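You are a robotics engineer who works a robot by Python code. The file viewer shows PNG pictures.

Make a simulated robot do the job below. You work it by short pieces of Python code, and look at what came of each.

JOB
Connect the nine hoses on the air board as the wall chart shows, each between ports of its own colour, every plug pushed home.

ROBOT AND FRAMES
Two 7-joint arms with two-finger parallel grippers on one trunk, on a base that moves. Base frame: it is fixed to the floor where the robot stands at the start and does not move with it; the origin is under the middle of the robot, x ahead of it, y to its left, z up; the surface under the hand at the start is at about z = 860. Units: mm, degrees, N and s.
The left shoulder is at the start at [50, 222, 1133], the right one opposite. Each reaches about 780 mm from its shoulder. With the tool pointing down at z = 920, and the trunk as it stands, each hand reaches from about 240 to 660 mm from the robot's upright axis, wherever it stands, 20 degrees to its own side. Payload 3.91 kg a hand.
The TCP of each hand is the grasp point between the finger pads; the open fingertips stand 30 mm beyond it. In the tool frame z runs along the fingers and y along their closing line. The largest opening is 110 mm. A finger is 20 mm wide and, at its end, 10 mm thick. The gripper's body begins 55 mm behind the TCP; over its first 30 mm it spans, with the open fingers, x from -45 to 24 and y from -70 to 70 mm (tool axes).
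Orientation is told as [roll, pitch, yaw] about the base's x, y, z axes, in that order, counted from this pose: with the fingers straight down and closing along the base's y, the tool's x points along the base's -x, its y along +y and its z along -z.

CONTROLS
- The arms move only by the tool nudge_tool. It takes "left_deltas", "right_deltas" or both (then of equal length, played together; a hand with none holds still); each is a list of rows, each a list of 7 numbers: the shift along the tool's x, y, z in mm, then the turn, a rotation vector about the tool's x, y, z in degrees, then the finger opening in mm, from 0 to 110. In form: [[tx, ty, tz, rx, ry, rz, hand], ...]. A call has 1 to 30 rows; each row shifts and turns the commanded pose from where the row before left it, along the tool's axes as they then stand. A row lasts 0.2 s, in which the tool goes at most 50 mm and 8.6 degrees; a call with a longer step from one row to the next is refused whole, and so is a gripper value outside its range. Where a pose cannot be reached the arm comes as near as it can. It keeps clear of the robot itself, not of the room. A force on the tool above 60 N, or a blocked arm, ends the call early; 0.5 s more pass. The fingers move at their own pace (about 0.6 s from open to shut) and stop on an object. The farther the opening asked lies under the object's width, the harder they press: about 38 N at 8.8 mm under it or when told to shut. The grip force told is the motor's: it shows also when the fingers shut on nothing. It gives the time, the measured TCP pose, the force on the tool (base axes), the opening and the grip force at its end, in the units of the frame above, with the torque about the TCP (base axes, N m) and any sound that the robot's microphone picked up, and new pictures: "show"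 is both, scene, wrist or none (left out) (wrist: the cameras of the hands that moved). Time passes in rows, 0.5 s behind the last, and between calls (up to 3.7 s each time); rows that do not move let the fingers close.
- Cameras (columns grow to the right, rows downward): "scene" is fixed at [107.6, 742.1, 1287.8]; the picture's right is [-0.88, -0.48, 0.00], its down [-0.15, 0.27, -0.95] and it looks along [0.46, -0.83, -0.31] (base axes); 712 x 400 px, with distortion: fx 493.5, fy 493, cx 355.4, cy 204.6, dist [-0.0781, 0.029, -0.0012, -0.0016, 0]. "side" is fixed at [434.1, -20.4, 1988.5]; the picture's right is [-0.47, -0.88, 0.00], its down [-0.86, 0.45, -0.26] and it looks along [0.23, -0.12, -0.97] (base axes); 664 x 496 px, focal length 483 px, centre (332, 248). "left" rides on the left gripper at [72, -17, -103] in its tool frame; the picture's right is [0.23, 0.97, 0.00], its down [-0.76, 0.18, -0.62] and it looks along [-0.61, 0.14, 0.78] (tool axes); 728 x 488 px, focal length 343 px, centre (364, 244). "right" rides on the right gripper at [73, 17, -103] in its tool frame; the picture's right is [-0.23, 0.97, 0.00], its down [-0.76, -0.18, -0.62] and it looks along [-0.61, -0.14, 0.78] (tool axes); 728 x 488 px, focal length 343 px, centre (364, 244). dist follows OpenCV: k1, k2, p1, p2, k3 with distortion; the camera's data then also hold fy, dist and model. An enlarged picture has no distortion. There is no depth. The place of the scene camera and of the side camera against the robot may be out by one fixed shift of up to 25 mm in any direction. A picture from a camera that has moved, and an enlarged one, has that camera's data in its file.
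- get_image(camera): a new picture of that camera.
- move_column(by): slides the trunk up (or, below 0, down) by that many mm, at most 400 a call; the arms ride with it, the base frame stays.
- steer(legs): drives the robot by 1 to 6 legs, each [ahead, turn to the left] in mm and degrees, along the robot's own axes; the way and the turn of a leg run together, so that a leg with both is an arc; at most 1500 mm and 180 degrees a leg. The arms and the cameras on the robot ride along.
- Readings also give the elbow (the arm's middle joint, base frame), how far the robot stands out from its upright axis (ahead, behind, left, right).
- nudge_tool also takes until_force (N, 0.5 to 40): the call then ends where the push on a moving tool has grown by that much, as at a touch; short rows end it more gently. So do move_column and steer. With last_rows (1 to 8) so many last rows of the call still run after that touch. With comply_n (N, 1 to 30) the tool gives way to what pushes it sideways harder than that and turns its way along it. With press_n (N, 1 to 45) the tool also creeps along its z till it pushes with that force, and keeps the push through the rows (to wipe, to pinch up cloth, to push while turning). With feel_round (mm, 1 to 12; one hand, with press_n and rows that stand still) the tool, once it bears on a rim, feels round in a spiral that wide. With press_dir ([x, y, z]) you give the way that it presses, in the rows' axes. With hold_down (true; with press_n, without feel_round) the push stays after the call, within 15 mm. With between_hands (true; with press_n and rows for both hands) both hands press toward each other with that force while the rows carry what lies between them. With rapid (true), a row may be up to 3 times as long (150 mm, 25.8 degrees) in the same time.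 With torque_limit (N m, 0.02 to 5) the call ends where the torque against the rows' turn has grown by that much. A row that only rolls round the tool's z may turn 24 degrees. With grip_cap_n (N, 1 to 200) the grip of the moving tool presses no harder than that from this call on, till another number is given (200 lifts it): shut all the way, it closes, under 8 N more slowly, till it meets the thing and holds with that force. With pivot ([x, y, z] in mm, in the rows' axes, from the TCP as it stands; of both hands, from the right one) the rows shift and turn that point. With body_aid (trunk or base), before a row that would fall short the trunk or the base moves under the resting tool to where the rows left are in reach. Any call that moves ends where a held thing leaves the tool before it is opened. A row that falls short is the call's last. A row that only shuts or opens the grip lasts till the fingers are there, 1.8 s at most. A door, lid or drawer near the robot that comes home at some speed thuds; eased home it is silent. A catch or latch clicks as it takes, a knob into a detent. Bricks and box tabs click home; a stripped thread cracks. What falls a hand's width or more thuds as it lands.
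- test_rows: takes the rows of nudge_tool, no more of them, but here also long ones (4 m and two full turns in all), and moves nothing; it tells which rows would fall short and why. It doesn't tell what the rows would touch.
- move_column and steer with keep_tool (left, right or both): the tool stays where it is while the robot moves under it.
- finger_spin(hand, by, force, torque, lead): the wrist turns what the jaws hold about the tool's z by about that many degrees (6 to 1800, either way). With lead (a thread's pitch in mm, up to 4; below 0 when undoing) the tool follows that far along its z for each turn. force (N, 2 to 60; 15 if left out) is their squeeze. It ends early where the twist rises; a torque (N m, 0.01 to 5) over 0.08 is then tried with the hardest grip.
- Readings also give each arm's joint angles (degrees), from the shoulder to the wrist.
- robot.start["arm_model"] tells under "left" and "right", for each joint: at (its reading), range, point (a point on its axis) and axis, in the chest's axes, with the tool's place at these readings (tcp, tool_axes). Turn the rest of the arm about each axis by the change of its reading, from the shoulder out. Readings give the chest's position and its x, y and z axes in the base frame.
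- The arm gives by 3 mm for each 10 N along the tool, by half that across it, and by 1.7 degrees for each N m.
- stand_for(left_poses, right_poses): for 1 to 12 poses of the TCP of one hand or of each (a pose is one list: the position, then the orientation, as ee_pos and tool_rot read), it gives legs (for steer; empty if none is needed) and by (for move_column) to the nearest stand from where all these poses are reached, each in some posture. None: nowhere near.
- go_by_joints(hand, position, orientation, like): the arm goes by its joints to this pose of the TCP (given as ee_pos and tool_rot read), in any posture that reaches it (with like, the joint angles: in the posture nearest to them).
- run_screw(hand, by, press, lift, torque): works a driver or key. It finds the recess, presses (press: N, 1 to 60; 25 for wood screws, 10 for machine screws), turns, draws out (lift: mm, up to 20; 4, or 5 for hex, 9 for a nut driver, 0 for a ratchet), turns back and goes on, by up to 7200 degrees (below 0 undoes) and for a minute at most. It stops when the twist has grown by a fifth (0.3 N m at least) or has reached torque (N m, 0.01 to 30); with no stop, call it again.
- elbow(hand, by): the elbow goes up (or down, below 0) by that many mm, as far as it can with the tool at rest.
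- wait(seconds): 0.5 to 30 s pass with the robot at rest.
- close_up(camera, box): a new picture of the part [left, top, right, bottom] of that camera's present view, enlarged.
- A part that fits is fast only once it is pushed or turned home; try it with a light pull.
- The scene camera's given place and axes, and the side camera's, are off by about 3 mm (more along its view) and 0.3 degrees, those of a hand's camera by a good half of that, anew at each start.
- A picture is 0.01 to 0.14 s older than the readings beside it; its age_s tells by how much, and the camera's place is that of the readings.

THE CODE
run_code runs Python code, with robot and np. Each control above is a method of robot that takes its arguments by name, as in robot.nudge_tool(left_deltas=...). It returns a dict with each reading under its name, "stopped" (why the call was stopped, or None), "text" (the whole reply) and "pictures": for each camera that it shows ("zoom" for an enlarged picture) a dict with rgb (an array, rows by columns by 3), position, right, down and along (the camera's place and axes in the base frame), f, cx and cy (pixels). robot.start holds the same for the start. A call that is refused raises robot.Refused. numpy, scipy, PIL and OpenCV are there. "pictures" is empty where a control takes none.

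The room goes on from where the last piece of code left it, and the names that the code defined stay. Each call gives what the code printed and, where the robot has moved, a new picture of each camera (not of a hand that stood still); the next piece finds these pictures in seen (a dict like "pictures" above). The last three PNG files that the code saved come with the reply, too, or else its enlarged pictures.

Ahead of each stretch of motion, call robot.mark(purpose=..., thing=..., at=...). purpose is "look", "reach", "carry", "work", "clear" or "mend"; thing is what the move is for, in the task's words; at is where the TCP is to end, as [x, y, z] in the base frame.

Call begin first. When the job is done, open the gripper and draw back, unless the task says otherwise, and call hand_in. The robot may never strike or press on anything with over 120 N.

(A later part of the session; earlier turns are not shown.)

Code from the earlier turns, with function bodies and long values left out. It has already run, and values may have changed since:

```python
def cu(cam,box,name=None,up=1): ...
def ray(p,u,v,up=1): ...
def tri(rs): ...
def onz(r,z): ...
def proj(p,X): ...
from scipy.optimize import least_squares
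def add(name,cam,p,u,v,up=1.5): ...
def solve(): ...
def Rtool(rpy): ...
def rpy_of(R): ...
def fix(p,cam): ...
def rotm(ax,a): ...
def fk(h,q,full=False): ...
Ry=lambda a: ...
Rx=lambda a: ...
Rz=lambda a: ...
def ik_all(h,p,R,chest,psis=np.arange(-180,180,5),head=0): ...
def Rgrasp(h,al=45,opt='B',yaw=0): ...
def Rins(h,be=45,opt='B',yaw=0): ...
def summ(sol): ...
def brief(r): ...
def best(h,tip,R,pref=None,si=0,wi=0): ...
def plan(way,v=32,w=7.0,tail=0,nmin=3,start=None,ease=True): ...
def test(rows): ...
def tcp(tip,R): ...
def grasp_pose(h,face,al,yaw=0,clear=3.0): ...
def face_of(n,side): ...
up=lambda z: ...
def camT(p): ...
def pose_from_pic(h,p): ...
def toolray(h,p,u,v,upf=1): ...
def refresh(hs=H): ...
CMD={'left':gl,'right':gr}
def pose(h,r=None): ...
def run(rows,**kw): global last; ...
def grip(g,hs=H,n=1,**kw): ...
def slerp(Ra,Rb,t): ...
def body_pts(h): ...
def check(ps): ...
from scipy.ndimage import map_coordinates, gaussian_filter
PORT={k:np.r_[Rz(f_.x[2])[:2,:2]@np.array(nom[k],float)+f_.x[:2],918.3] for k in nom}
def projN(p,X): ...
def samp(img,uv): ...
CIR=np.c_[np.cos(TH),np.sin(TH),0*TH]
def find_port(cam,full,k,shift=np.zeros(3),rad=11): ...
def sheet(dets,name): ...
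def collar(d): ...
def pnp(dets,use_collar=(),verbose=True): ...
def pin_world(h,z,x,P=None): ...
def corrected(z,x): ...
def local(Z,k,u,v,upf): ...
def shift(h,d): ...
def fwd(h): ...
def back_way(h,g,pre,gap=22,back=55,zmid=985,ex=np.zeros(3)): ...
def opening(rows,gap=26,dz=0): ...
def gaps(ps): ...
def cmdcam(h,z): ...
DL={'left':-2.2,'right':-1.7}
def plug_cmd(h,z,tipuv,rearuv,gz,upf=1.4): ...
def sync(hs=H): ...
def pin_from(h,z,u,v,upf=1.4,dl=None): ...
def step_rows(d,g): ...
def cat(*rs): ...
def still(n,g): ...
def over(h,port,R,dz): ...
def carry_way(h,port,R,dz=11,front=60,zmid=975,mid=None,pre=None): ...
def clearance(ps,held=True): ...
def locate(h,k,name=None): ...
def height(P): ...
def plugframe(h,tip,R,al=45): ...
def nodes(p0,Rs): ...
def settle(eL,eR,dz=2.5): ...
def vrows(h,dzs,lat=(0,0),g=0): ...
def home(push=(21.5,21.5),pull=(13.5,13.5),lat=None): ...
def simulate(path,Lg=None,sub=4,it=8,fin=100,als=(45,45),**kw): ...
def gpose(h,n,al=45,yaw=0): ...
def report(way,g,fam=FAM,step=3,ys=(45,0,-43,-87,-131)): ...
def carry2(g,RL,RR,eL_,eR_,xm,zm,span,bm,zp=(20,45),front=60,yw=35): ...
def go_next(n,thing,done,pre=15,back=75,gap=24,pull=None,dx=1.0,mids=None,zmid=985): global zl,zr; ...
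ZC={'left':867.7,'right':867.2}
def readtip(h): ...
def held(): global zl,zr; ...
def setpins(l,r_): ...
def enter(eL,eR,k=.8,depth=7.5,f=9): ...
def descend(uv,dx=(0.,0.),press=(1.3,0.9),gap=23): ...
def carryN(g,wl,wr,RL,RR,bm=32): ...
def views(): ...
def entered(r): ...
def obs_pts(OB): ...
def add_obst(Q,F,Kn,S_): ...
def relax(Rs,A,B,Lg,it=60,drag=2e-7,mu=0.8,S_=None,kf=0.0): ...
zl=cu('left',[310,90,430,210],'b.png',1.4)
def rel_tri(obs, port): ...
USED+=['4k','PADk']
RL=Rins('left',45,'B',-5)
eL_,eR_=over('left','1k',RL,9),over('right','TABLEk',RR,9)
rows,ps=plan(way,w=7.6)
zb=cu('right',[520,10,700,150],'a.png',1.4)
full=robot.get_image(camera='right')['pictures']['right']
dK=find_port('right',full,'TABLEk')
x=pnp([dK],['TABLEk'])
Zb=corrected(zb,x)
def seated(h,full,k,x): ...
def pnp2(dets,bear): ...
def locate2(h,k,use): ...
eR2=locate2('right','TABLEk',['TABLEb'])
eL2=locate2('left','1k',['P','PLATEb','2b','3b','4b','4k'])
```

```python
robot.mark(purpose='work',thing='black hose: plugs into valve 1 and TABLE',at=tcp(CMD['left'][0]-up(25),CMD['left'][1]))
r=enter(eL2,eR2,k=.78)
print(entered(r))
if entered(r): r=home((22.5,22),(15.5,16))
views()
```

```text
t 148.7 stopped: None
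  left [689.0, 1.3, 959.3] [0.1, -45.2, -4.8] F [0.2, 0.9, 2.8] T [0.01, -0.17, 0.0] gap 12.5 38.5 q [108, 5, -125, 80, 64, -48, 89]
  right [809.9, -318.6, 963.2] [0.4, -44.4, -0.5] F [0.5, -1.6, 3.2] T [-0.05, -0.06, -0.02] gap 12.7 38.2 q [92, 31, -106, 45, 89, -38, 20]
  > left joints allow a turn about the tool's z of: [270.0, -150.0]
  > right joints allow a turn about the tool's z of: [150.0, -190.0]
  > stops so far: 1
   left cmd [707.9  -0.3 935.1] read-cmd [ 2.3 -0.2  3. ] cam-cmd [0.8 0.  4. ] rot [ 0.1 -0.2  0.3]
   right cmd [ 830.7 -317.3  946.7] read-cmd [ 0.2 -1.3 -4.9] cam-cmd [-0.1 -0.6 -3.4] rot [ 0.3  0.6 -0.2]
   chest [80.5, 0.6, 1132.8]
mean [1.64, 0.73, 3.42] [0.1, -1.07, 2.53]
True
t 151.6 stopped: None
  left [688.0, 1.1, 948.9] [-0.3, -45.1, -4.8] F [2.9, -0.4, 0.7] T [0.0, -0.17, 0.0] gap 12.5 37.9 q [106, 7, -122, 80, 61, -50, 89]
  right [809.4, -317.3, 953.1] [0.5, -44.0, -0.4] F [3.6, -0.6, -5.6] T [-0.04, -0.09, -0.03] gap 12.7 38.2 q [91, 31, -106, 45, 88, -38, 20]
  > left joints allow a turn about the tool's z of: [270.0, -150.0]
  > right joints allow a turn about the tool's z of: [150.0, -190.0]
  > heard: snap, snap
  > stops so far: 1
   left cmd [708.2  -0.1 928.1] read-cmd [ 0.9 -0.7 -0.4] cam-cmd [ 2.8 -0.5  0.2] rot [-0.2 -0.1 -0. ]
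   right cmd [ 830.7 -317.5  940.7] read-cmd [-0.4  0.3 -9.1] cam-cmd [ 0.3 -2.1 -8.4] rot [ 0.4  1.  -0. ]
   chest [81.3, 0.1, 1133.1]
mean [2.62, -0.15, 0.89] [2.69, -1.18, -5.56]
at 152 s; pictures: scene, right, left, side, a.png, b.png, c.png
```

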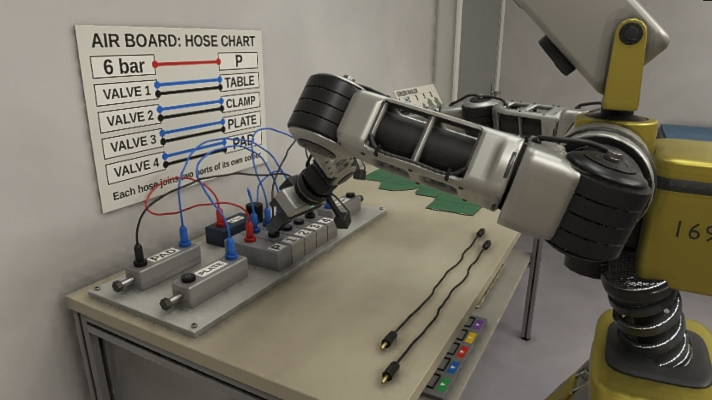

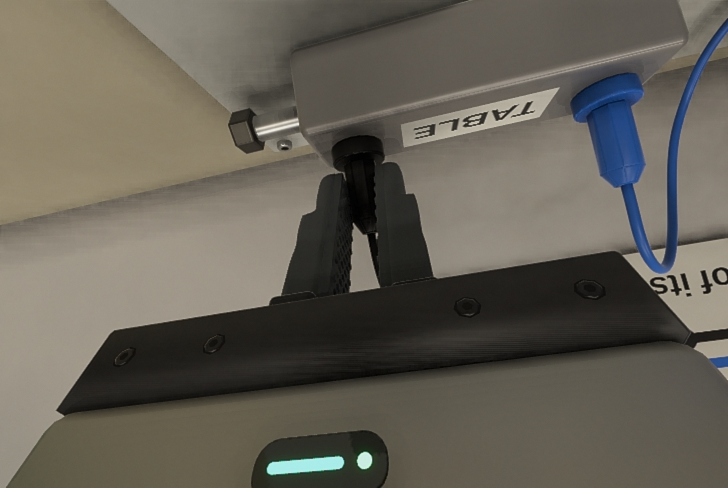

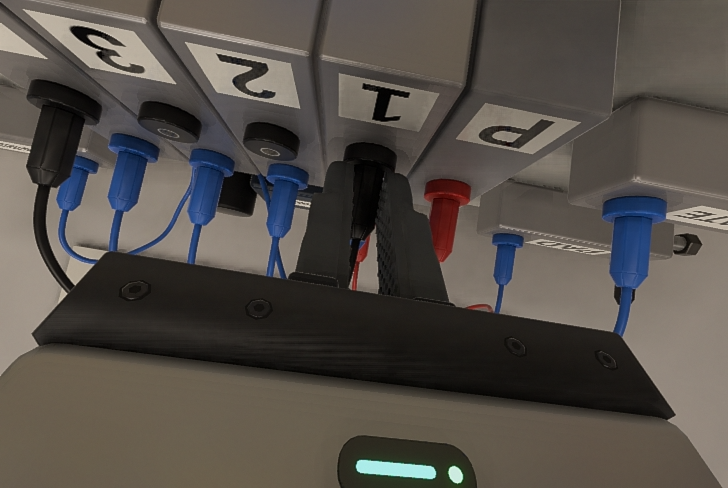

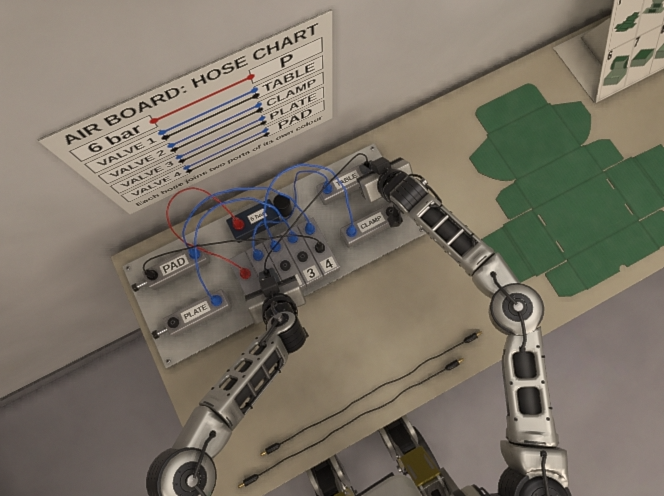

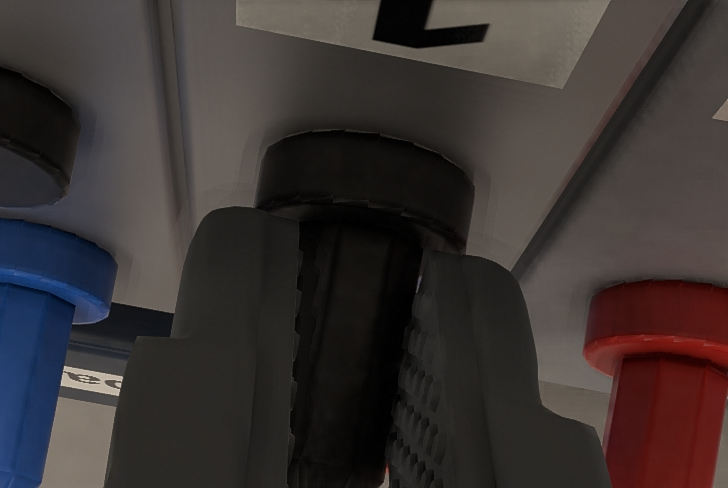

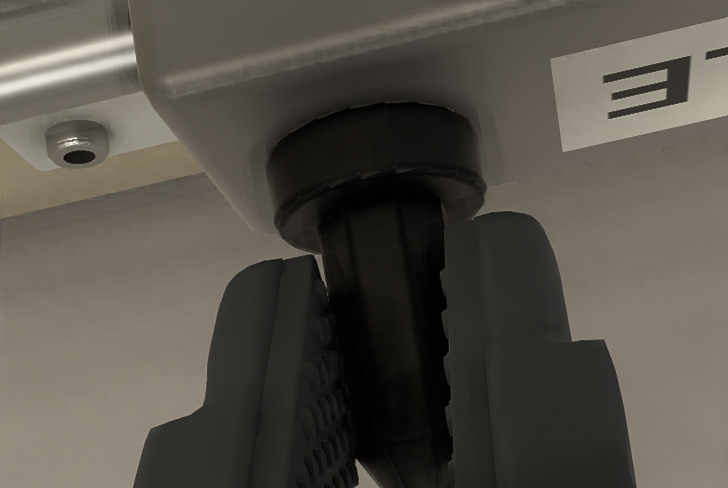

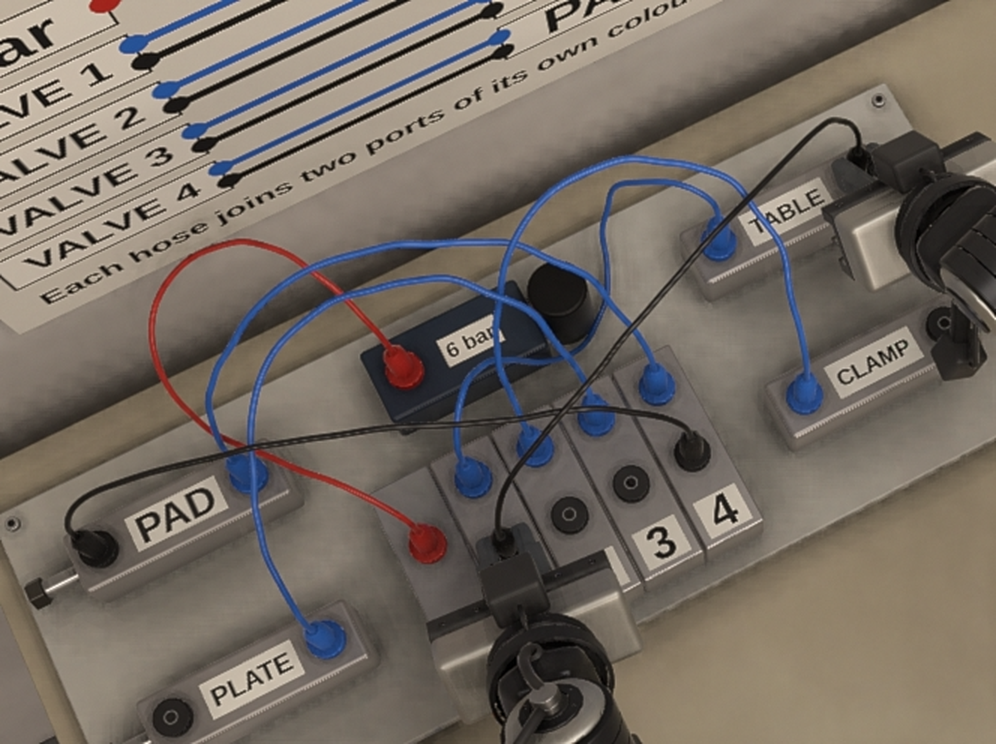

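```python
r=run({'left_deltas':vrows('left',[1.8,1.4,0,0])}); print(r.get('left_mean force'))
cu('left',[310,110,430,230],'a.png',1.)
```

```text
t 152.5 stopped: None
  left [688.2, 1.1, 949.1] [-0.2, -44.8, -4.8] F [2.2, -0.4, -4.2] T [-0.04, -0.12, -0.04] gap 12.5 38.2 q [106, 7, -122, 80, 61, -50, 88]
  right [809.5, -317.4, 953.2] [0.6, -43.9, -0.5] F [1.0, -1.0, -6.8] T [-0.03, 0.02, -0.01] gap 12.7 38.0 q [92, 31, -106, 45, 88, -38, 20]
  > left joints allow a turn about the tool's z of: [270.0, -150.0]
  > stops so far: 1
   left cmd [708.2  -0.1 931.3] read-cmd [ 1.  -0.7 -3.5] cam-cmd [ 0.1 -0.8 -2.6] rot [-0.1  0.2  0.1]
   right cmd [ 830.7 -317.5  940.7] read-cmd [-0.4  0.2 -9.1] cam-cmd [ 0.2 -1.5 -8.3] rot [ 0.4  1.1 -0.1]
   chest [81.7, 0.0, 1133.1]
[2.93, -0.54, -3.08]
at 153 s; pictures: scene, side, a.png
```

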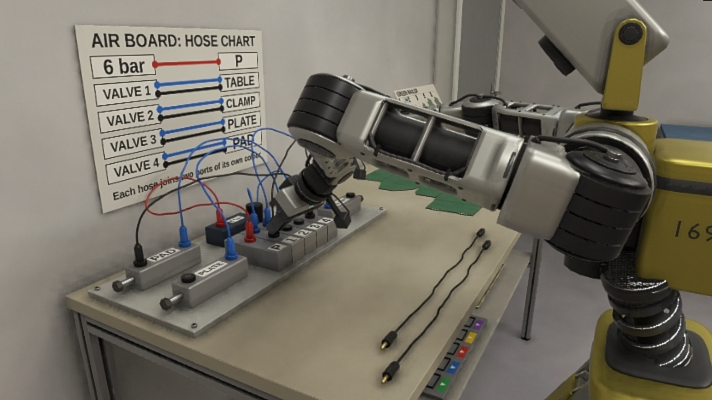

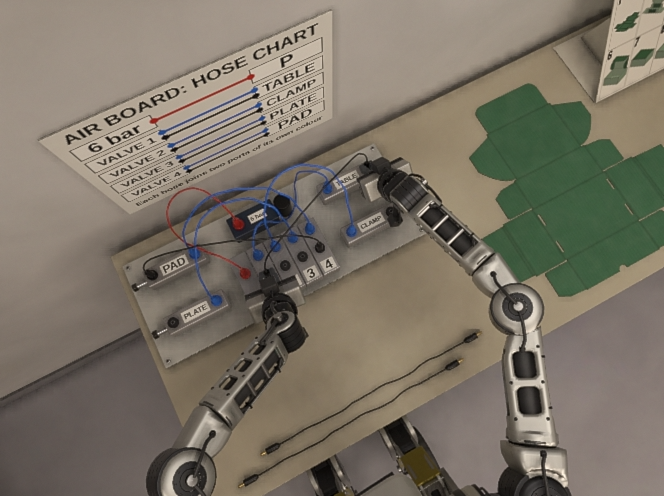

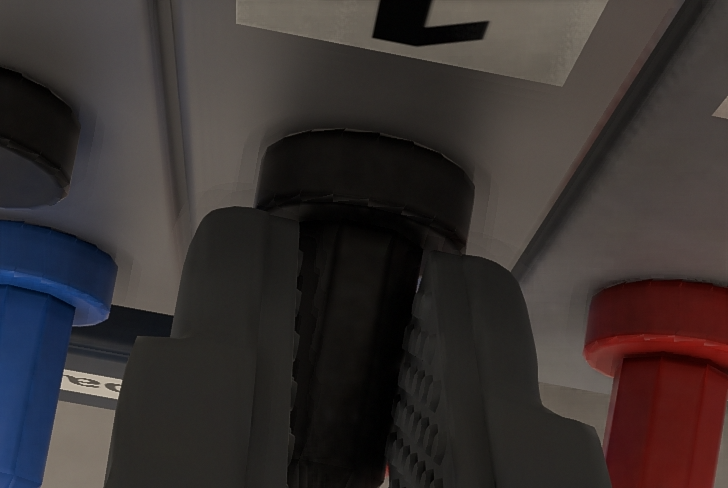

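```python
USED+=['1k','TABLEk']
g,r=go_next(8,'black hose (valve 2 - CLAMP)','black hose (valve 1 - TABLE)',dx=0.5,back=70,zmid=975,mids={'right':[560,-338,990]})
```

```text
least clearance of the hand bodies (51, 'left', 21, [400.0, 73.0, 910.0])
gaps 82
TEST 23 rows: every row is in reach
t 158.7 stopped: None
  left [374.3, 141.1, 903.3] [-0.4, 45.0, -89.8] F [0.5, 0.1, 1.0] T [0.0, 0.01, 0.02] gap 24.9 0.1 q [110, 4, -128, 117, 105, -93, 12]
  right [375.3, -324.2, 905.1] [1.2, 44.3, 90.9] F [0.4, -0.1, 0.1] T [-0.02, 0.0, -0.01] gap 25.0 0.1 q [109, 48, -134, 134, 74, -104, -6]
  > left joints allow a turn about the tool's z of: [180.0, -170.0]
  > right joints allow a turn about the tool's z of: [180.0, -170.0]
  > stops so far: 1
   left cmd [374.6 164.7 881.7] read-cmd [-0.6 -2.4  0.4] cam-cmd [ 0.9 -2.9  0.7] rot [-0.   0.3  0.5]
   right cmd [ 374.4 -345.   883.4] read-cmd [ 0.6 -0.1  0.3] cam-cmd [0.8 0.  1. ] rot [0.7 0.9 0.1]
   chest [81.3, 0.3, 1132.3]
at 159 s; pictures: scene, right, left, side, a.png, b.png, c.png
```

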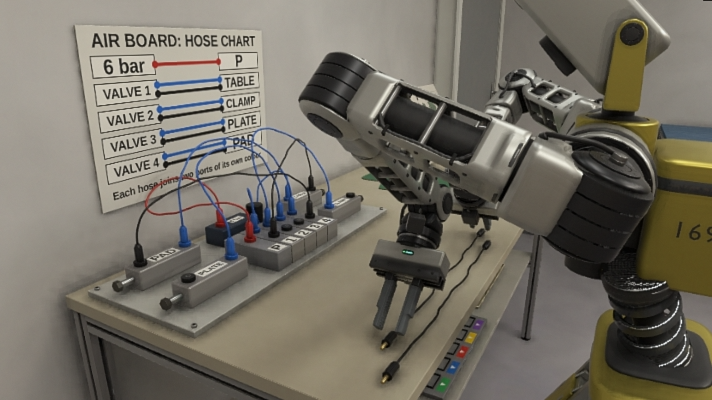

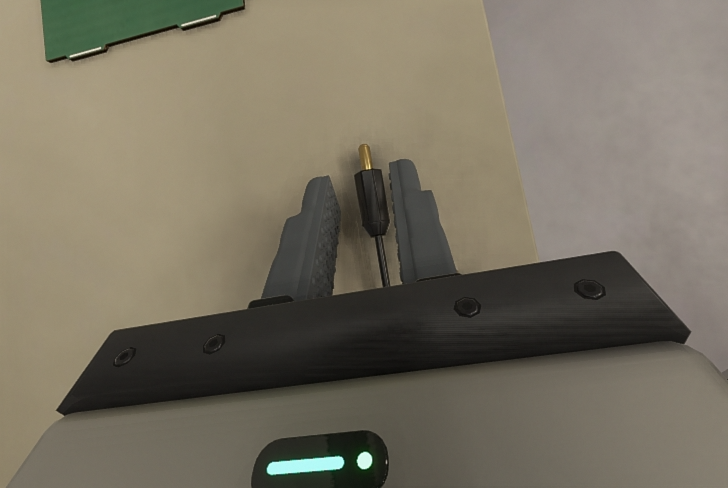

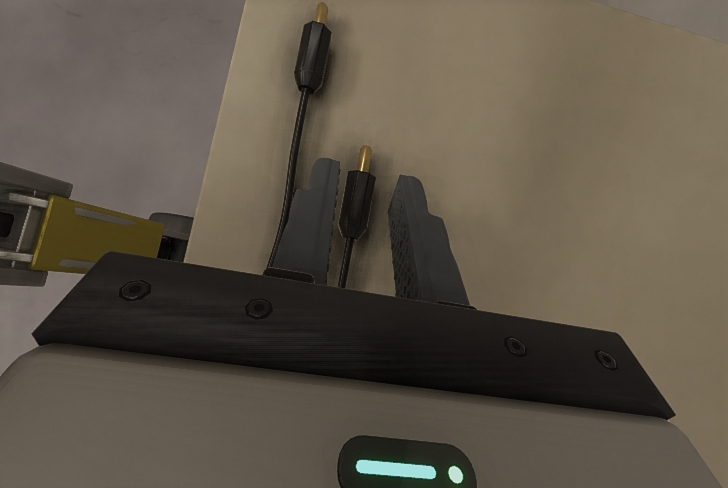

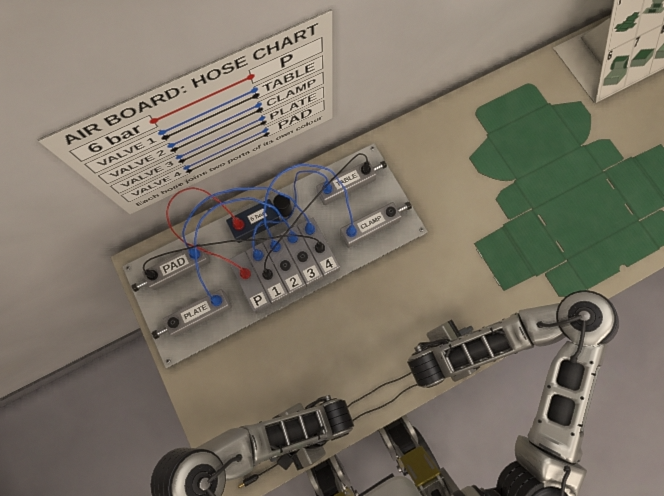

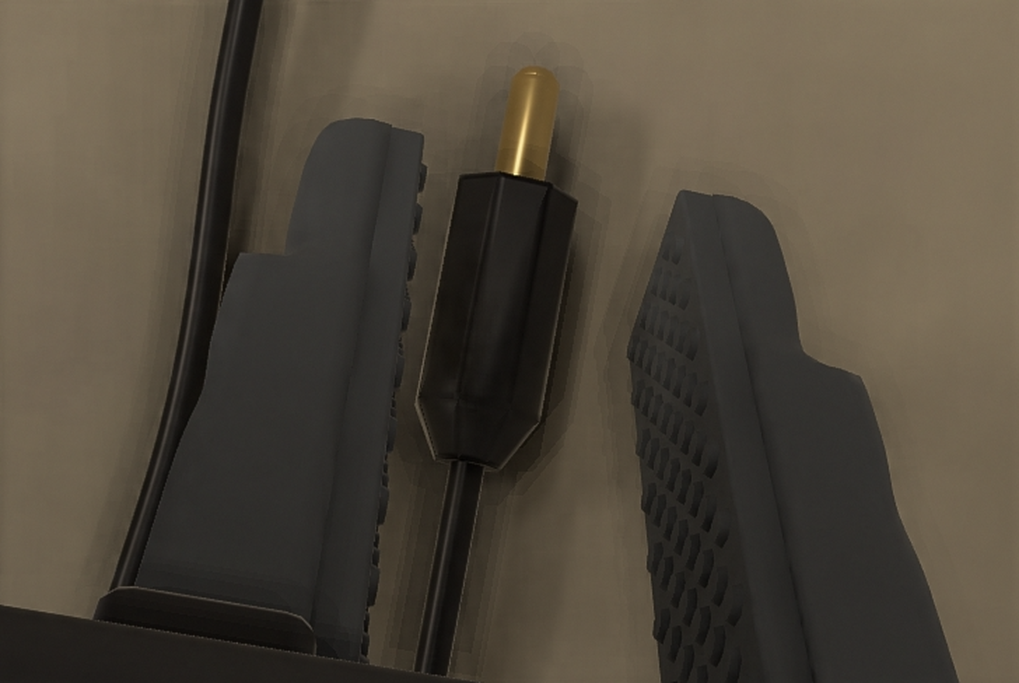

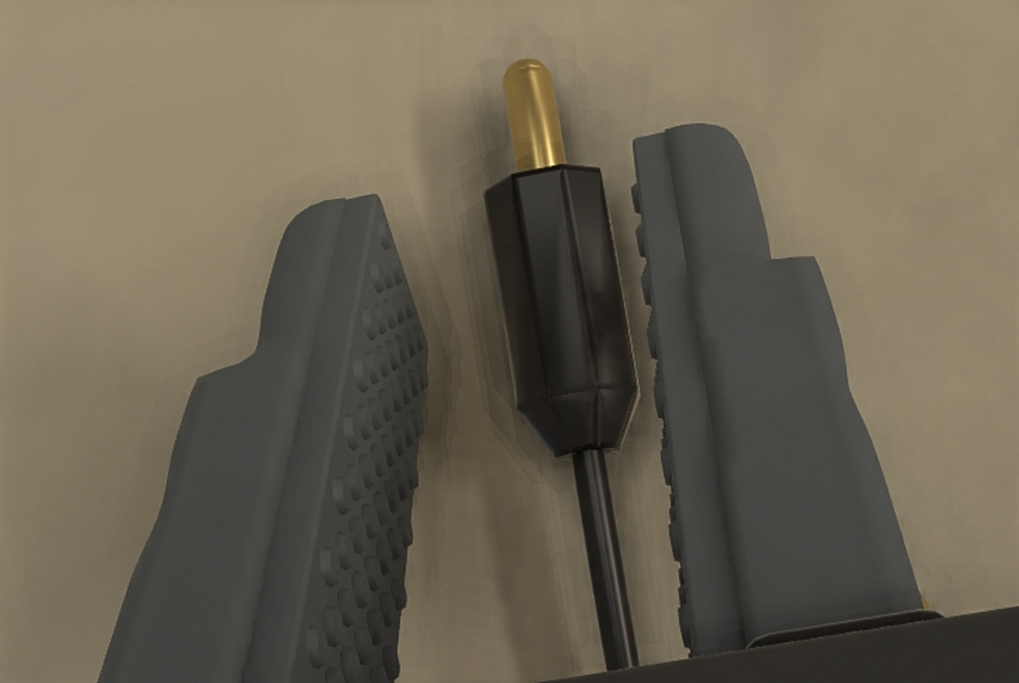

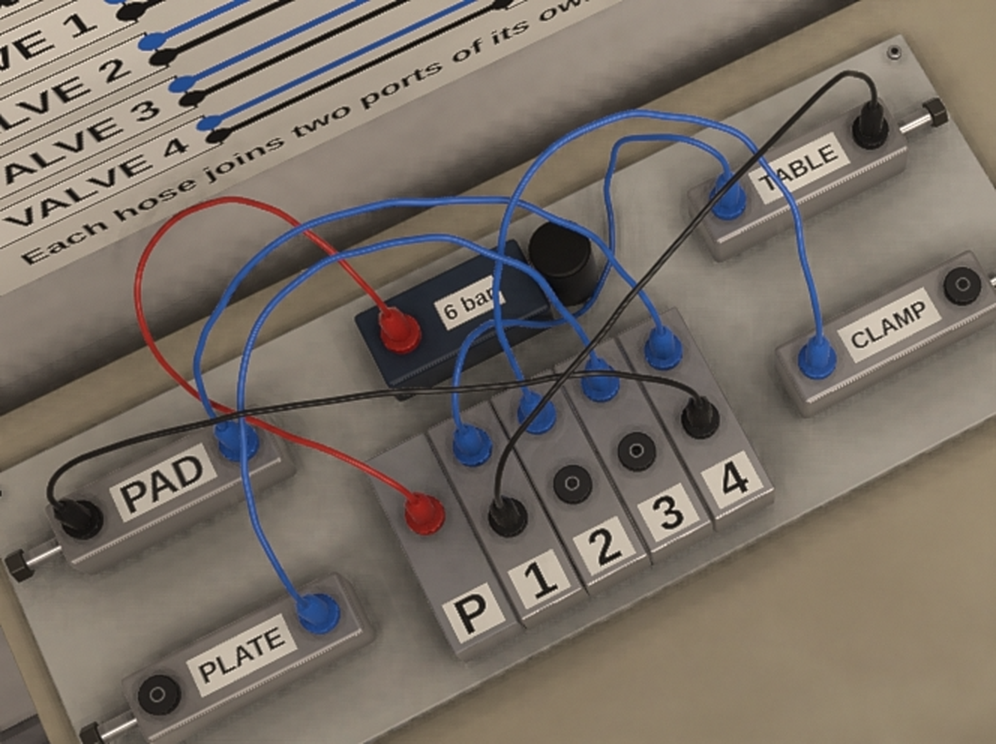

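```python
rows=descend({'left':((537,68),(466,462)),'right':((525,60),(590,451))},press=(1.5,0.5))
h='left'; gz=CMD[h][0][2]-(readtip(h)[2]-ZC[h]); Z=cmdcam(h,zl)
for p in((240,20),(215,180),(200,280),(178,400),(140,530)): print(onz(ray(Z,*p,1.4),gz+DL[h]-5))
```

```text
left face [373.6 177.1 864.9] yaw -0.6 len 46.9
  -> [ -1.1   0.3 -16. ]
right face [ 372.8 -359.6  864.9] yaw -0.3 len 47.3
  -> [ -1.6  -2.4 -17.3]
[339.2 191.1 859.9]
[339.9 171.7 859.9]
[340.4 159.9 859.9]
[340.6 145.9 859.9]
[339.3 130.9 859.9]
at 159 s; pictures: none, as the robot has not moved
```

```python
r=run(cat(rows,still(1,23),still(1,0))); held()
```

```text
t 160.7 stopped: None
  left [373.7, 142.6, 888.8] [-0.4, 45.1, -90.3] F [-0.1, -0.5, -0.6] T [-0.02, -0.02, -0.01] gap 12.5 38.7 q [108, 3, -129, 116, 103, -92, 12]
  right [370.0, -326.7, 888.1] [1.2, 44.4, 90.5] F [0.3, -0.2, 0.4] T [0.0, 0.02, 0.0] gap 12.6 38.0 q [107, 48, -136, 134, 72, -103, -4]
  > left joints allow a turn about the tool's z of: [180.0, -170.0]
  > right joints allow a turn about the tool's z of: [180.0, -170.0]
  > stops so far: 1
   left cmd [373.5 164.9 865.6] read-cmd [ 0.1 -1.1  2. ] cam-cmd [ 1.1 -2.3  2.5] rot [0.1 0.3 0.3]
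   right cmd [ 372.8 -347.4  866.1] read-cmd [-3.3 -0.3  0.6] cam-cmd [-2.5  0.6  2. ] rot [ 0.6  0.9 -0.2]
   chest [81.2, 0.2, 1132.2]
at 161 s; pictures: scene, right, left, side, a.png, b.png
```

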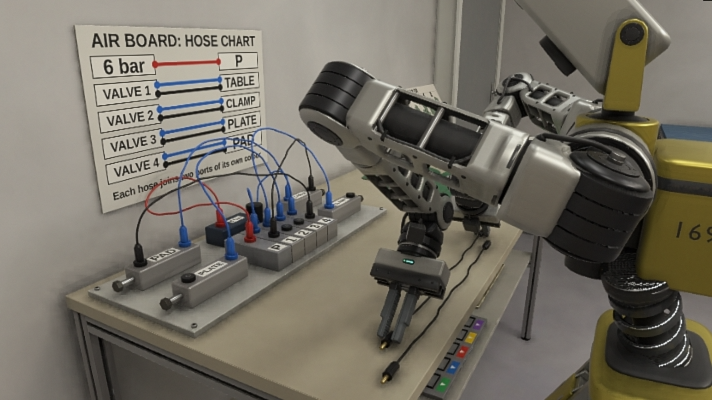

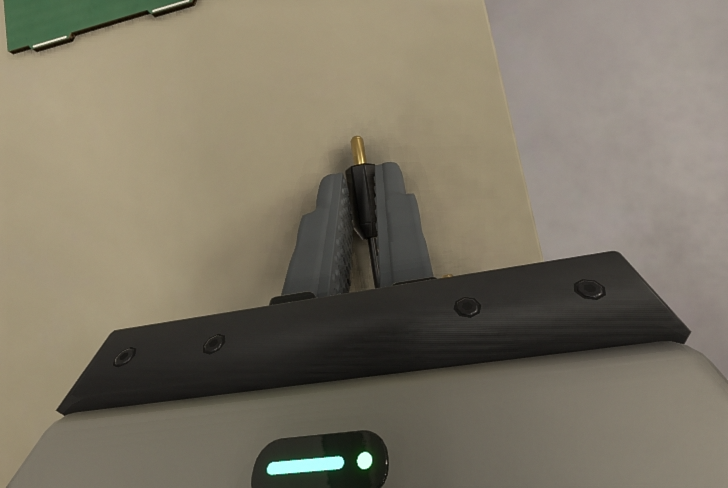

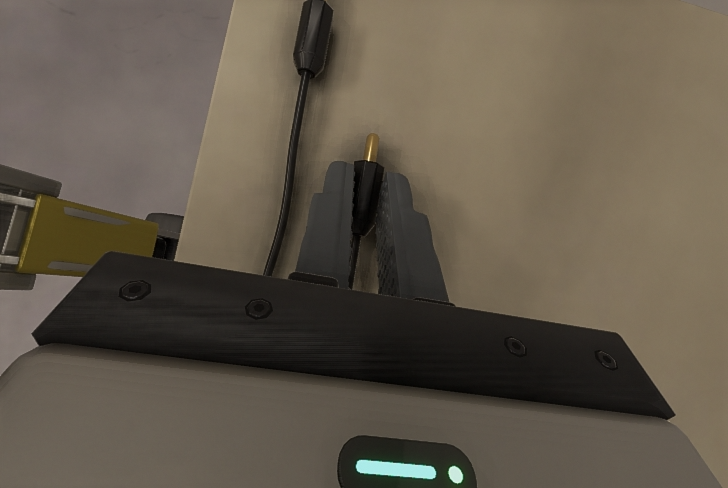

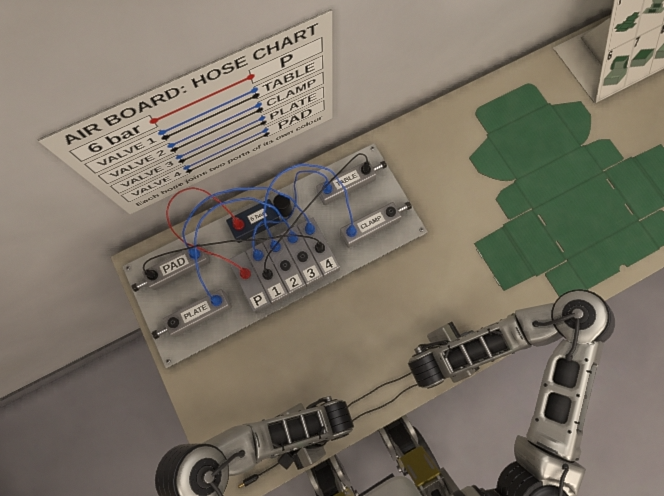

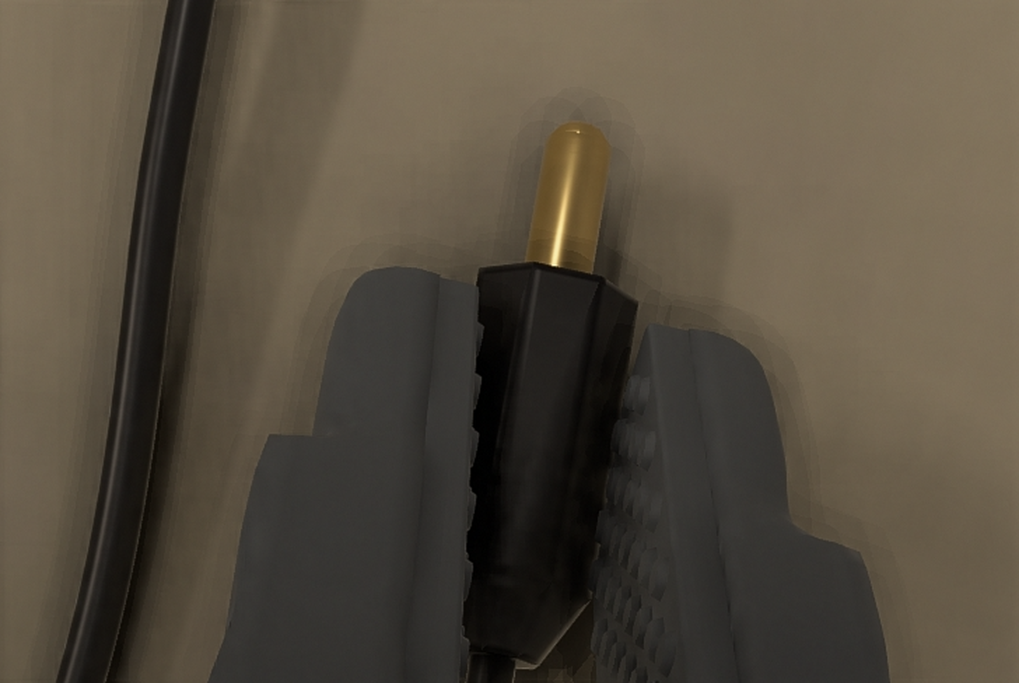

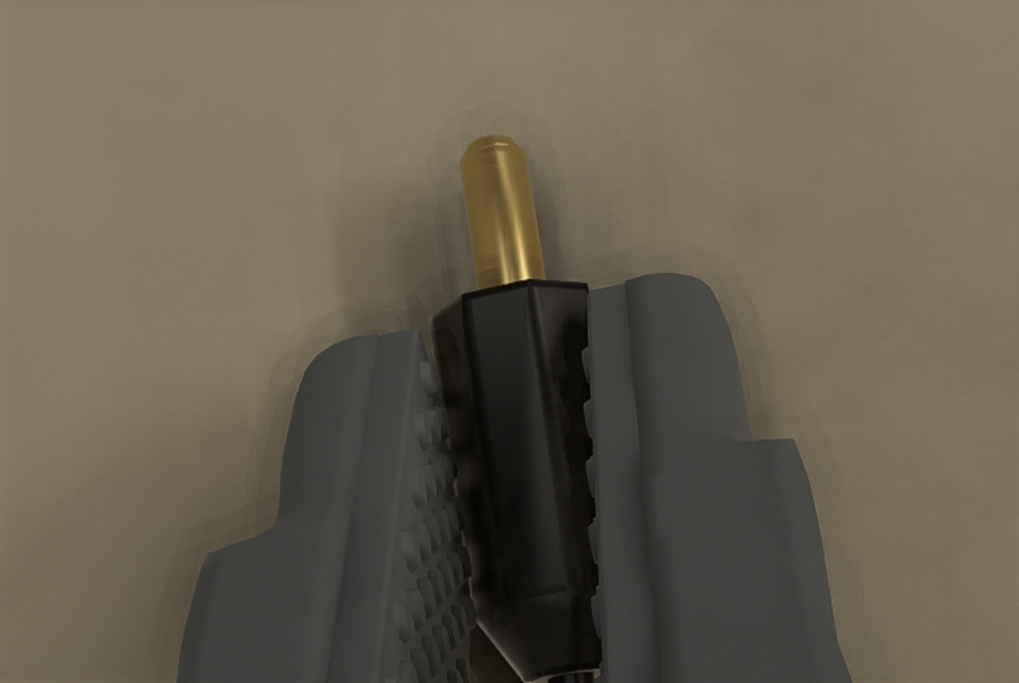

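```python
setpins((579,123),(492,137))
RL=Rins('left',45,'B',-4); RR=Rins('right',45,'B',0)
eL_,eR_=over('left','2k',RL,8),over('right','CLAMPk',RR,9)
way=carryN(dict(CMD),[(480,20,1035),(640,-41,1030),eL_],[(480,-320,1035),(640,-318,1032),eR_],RL,RR)
rows,ps=plan(way,w=7.6); clearance(ps); check(ps); t_=test(rows)
if 'every row' in t_['text']:
    robot.mark(purpose='carry',thing='black hose (valve 2 - CLAMP)',at=tcp(eL_,RL))
    r=run(rows)
    eL,ZL=locate('left','2k','a.png'); eR,ZR=locate('right','CLAMPk','b.png')
    eL2=locate2('left','2k',['P','1k','4k','4b','1b']); eR2=locate2('right','CLAMPk',['CLAMPb','TABLEb','4k'])
    views()
```

```text
left [17.4 -0.2 50.5] 26.76
right [17.   0.7 49.4] 25.8
least clearance of the hand bodies (49, 'right', 0, [351.0, -252.0, 908.0])
hand-hand min 90 ; span [506, 495, 483, 471, 456, 440, 424, 406, 389, 373, 357, 343, 327, 312, 299, 288, 280, 276, 275, 275, 274, 274]
TEST 22 rows: every row is in reach
t 165.4 stopped: None
  left [691.0, -43.1, 976.9] [-0.1, -44.8, -3.6] F [0.3, -0.4, -0.4] T [0.01, 0.01, 0.0] gap 12.5 37.7 q [110, -3, -125, 72, 72, -50, 86]
  right [687.8, -320.8, 974.1] [0.5, -44.1, -0.3] F [0.1, 0.1, 0.3] T [0.02, 0.03, 0.0] gap 12.6 37.7 q [106, 56, -117, 92, 66, -42, 51]
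  > left joints allow a turn about the tool's z of: [260.0, -140.0]
  > right joints allow a turn about the tool's z of: [130.0, -230.0]
  > stops so far: 1
   left cmd [709.1 -44.6 954.9] read-cmd [3.  0.1 0.8] cam-cmd [2.7 0.4 0.2] rot [-0.1  0.2  0.3]
   right cmd [ 710.5 -318.9  957.3] read-cmd [-1.8 -1.7 -4.7] cam-cmd [-1.8 -1.5 -2.8] rot [0.4 0.9 0.1]
   chest [81.3, 0.1, 1131.8]
   pnp dx [-2.59, 1.29, 0.09, 0.1, 0.02, 0.02] sd [0.55, 0.58, 0.56] n 2 cost 4.2 [('2k', np.float64(23.66))]
left 2k pin-port [2.43, 0.07, 10.08] used ['2k', '3k'] true-cmd [0.  1.9 0.3] tilt [-0.  0.]
   pnp dx [-6.84, 1.86, 0.11, 0.02, 0.04, 0.02] sd [0.85, 0.6, 0.67] n 1 cost 3.2 [('CLAMPk', np.float64(23.94))]
right CLAMPk pin-port [-5.45, -0.4, 10.43] used ['CLAMPk'] true-cmd [-8.7  0.4 -2.7] tilt [-0.8  0.4]
   pnp2 [-2.31, 1.21, -0.14, 0.1, -0.0, 0.04] sd [0.36, 0.4, 0.51] res [-0.3, 0.3, 0.1, -0.3, -0.8, -0.6, 0.2, -0.5, 23.9]
   pnp2 [-2.3, 1.2, -0.15, 0.1, -0.0, 0.05] sd [0.36, 0.4, 0.51] res [-0.3, 0.3, 0.1, -0.3, -0.8, -0.6, 0.1, -0.5, 25.5]
    ['2k', '3k'] [('P', 23.87, 0.18), ('1k', 23.57, 0.14), ('4k', 23.84, -0.05), ('4b', 23.83, 0.06), ('1b', 23.81, -5.1)]
left 2k pin-port [2.75, 0.05, 9.9]
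   pnp2 [-3.9, 1.84, -1.49, 0.01, 0.02, -0.08] sd [0.51, 0.43, 0.57] res [0.0, -0.0, 0.2, -0.2]
   pnp2 [-3.88, 1.82, -1.5, 0.01, 0.02, -0.07] sd [0.51, 0.43, 0.57] res [0.0, -0.0, 0.2, -0.2]
    ['CLAMPk'] [('CLAMPb', 23.84, -0.02), ('TABLEb', 23.79, 0.05)]
right CLAMPk pin-port [-2.49, -0.7, 8.86]
at 165 s; pictures: scene, right, left, side, a.png, b.png, c.png
```

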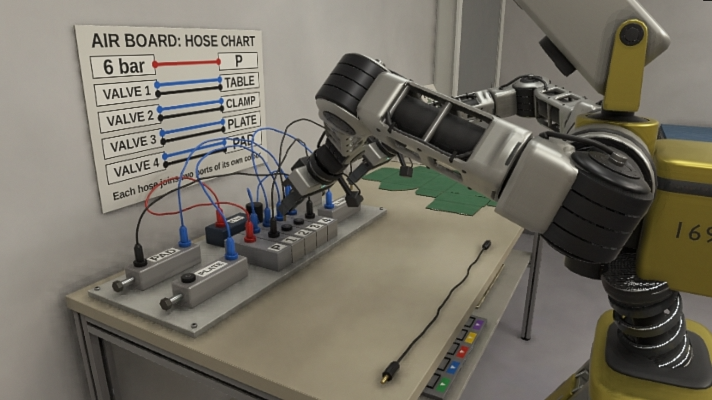

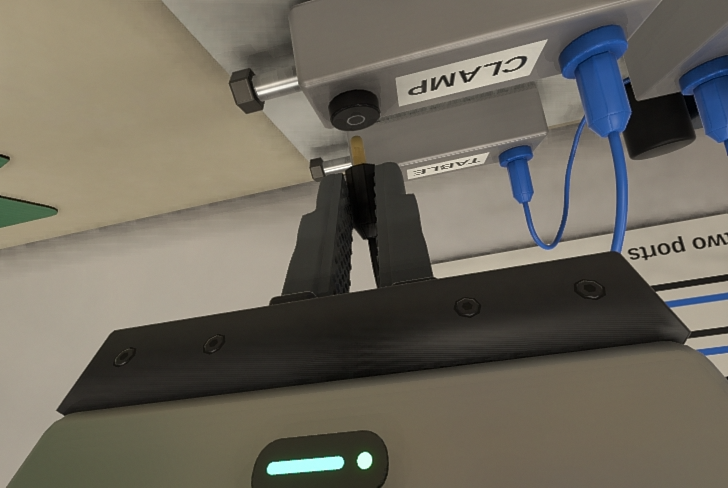

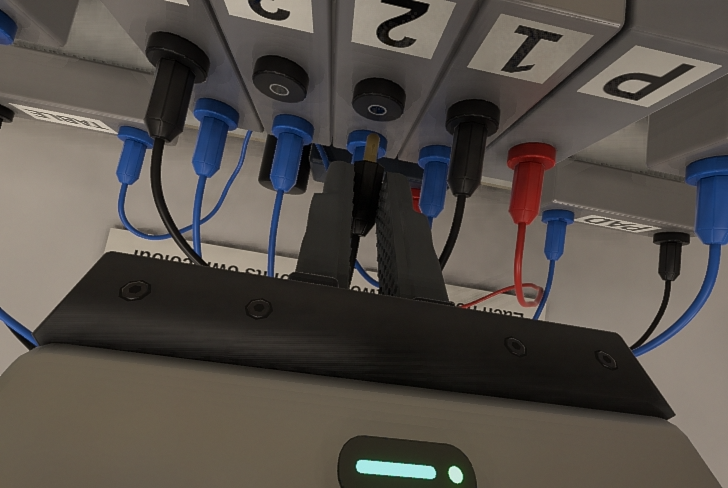

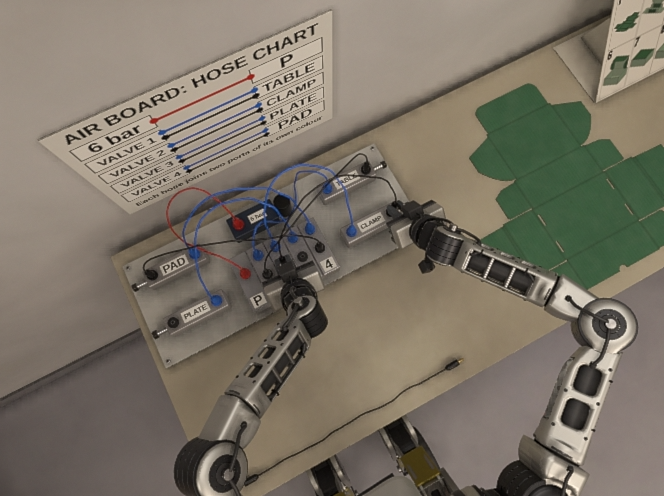

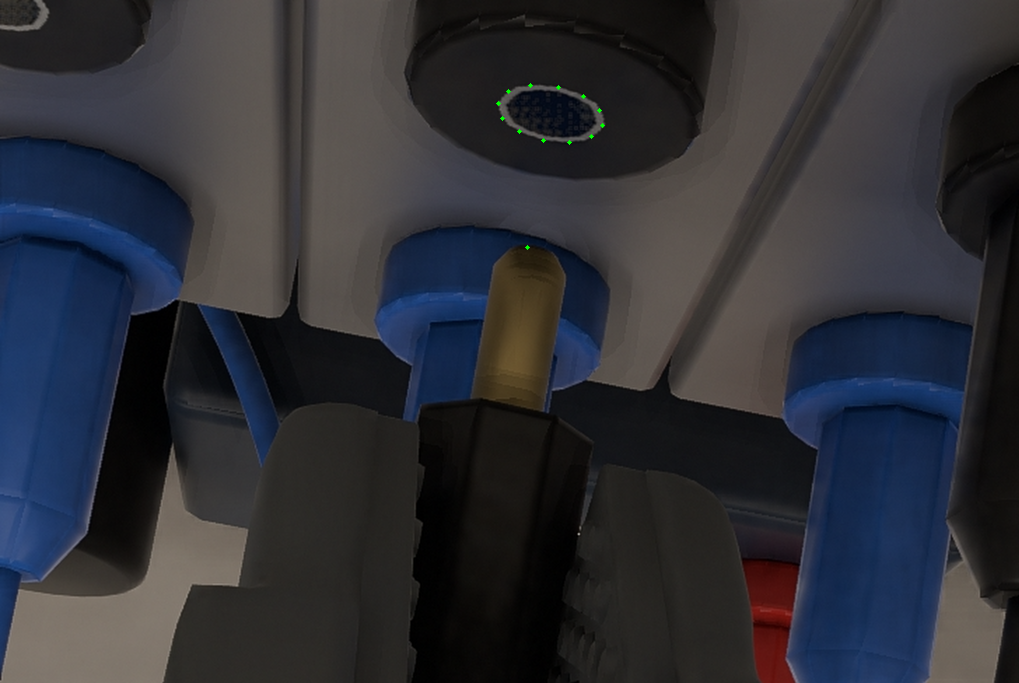

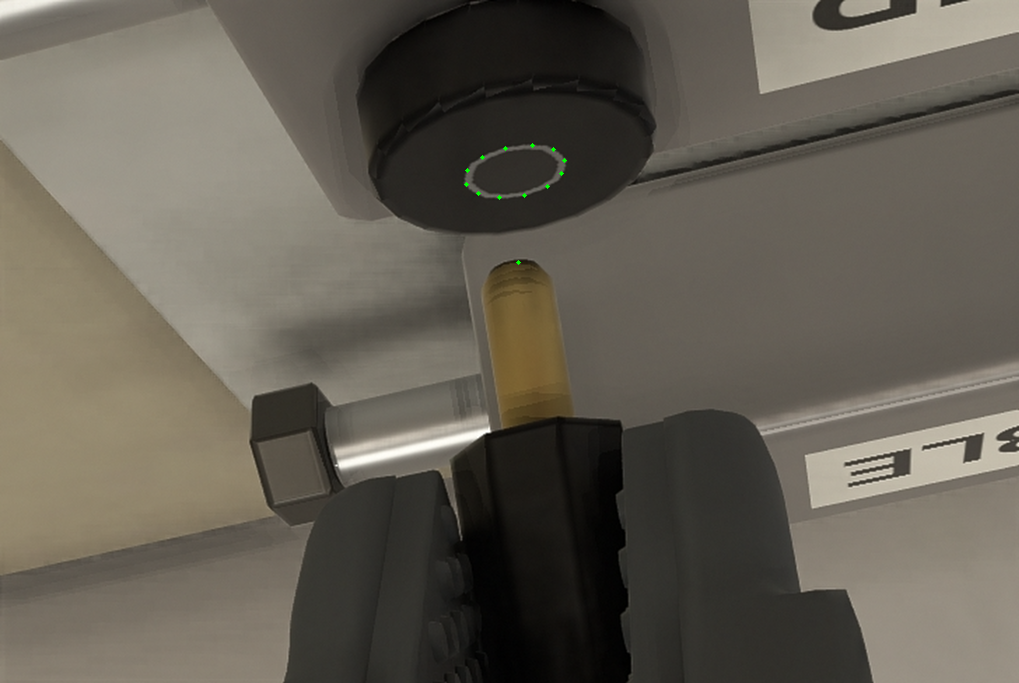

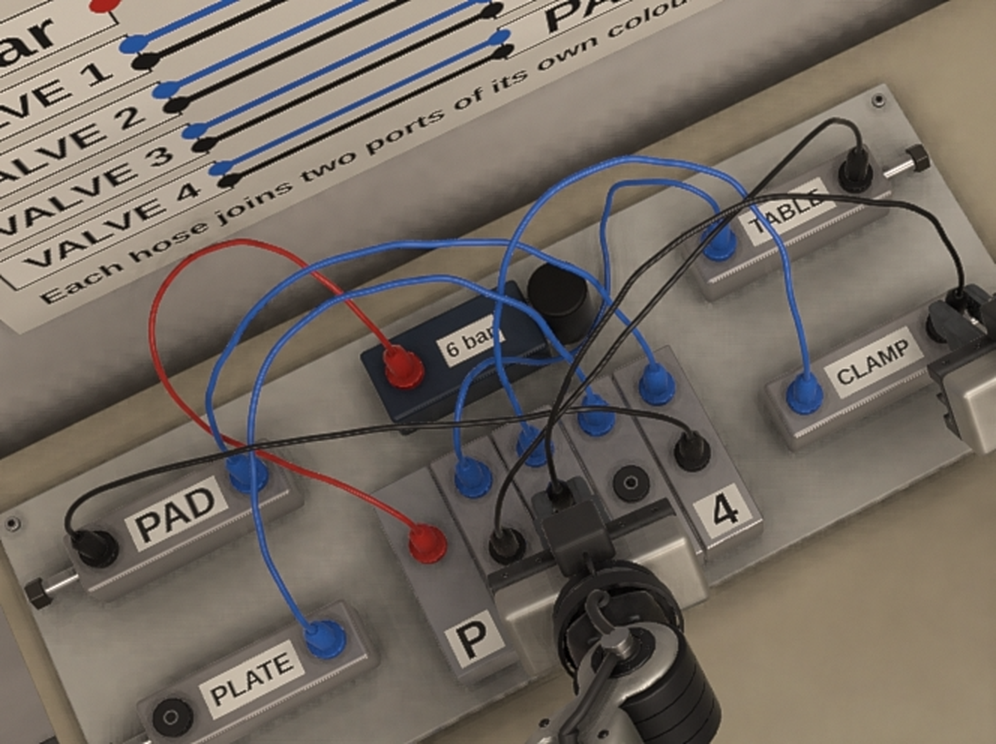

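```python
eL2=np.array([2.55,0.05,10.])
robot.mark(purpose='work',thing='black hose: plugs into valve 2 and CLAMP',at=tcp(CMD['left'][0]-up(25),CMD['left'][1]))
r=enter(eL2,eR2,k=.8)
print(entered(r))
if entered(r): r=home((22,22),(17,15.5))
views()
```

```text
t 167.4 stopped: None
  left [685.9, -42.6, 962.6] [-0.2, -45.5, -3.6] F [3.9, -0.9, 3.7] T [-0.05, -0.19, 0.03] gap 12.5 37.9 q [108, -3, -126, 73, 69, -49, 90]
  right [690.0, -318.8, 961.6] [0.6, -44.1, -0.3] F [-3.7, 0.5, 5.0] T [0.01, 0.07, 0.0] gap 12.6 38.3 q [104, 55, -117, 90, 64, -41, 52]
  > left joints allow a turn about the tool's z of: [260.0, -140.0]
  > right joints allow a turn about the tool's z of: [130.0, -230.0]
  > stops so far: 1
   left cmd [707.1 -44.7 937.4] read-cmd [0.2 0.6 4.2] cam-cmd [1.6 0.  3.3] rot [-0.2 -0.5  0.3]
   right cmd [ 712.5 -318.4  940.9] read-cmd [-1.6 -0.2 -0.9] cam-cmd [-1.5 -2.2 -0.1] rot [0.4 0.9 0.1]
   chest [79.8, 0.8, 1132.3]
mean [3.2, -0.3, 3.53] [-3.49, 0.13, 4.13]
True
t 170.3 stopped: None
  left [687.8, -43.7, 950.6] [-0.1, -44.8, -3.6] F [3.2, -2.1, -4.9] T [-0.11, -0.08, 0.0] gap 12.5 37.8 q [105, -2, -122, 72, 66, -52, 88]
  right [689.1, -319.5, 951.0] [0.7, -43.8, -0.1] F [-3.6, 0.8, -0.4] T [0.0, 0.04, 0.04] gap 12.6 37.6 q [103, 55, -116, 90, 62, -40, 53]
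  > left joints allow a turn about the tool's z of: [260.0, -140.0]
  > right joints allow a turn about the tool's z of: [130.0, -240.0]
  > heard: snap, snap
  > stops so far: 1
   left cmd [707.7 -44.7 932.4] read-cmd [ 1.2 -0.4 -3. ] cam-cmd [ 0.5  0.3 -2.8] rot [-0.1  0.2  0.3]
   right cmd [ 711.8 -318.3  934.4] read-cmd [-1.9 -0.8 -5.1] cam-cmd [-1.4 -0.9 -5.4] rot [0.5 1.2 0.4]
   chest [80.8, -0.7, 1131.7]
mean [2.69, -2.0, -3.56] [-3.18, 0.88, 0.03]
at 170 s; pictures: scene, right, left, side, a.png, b.png, c.png
```

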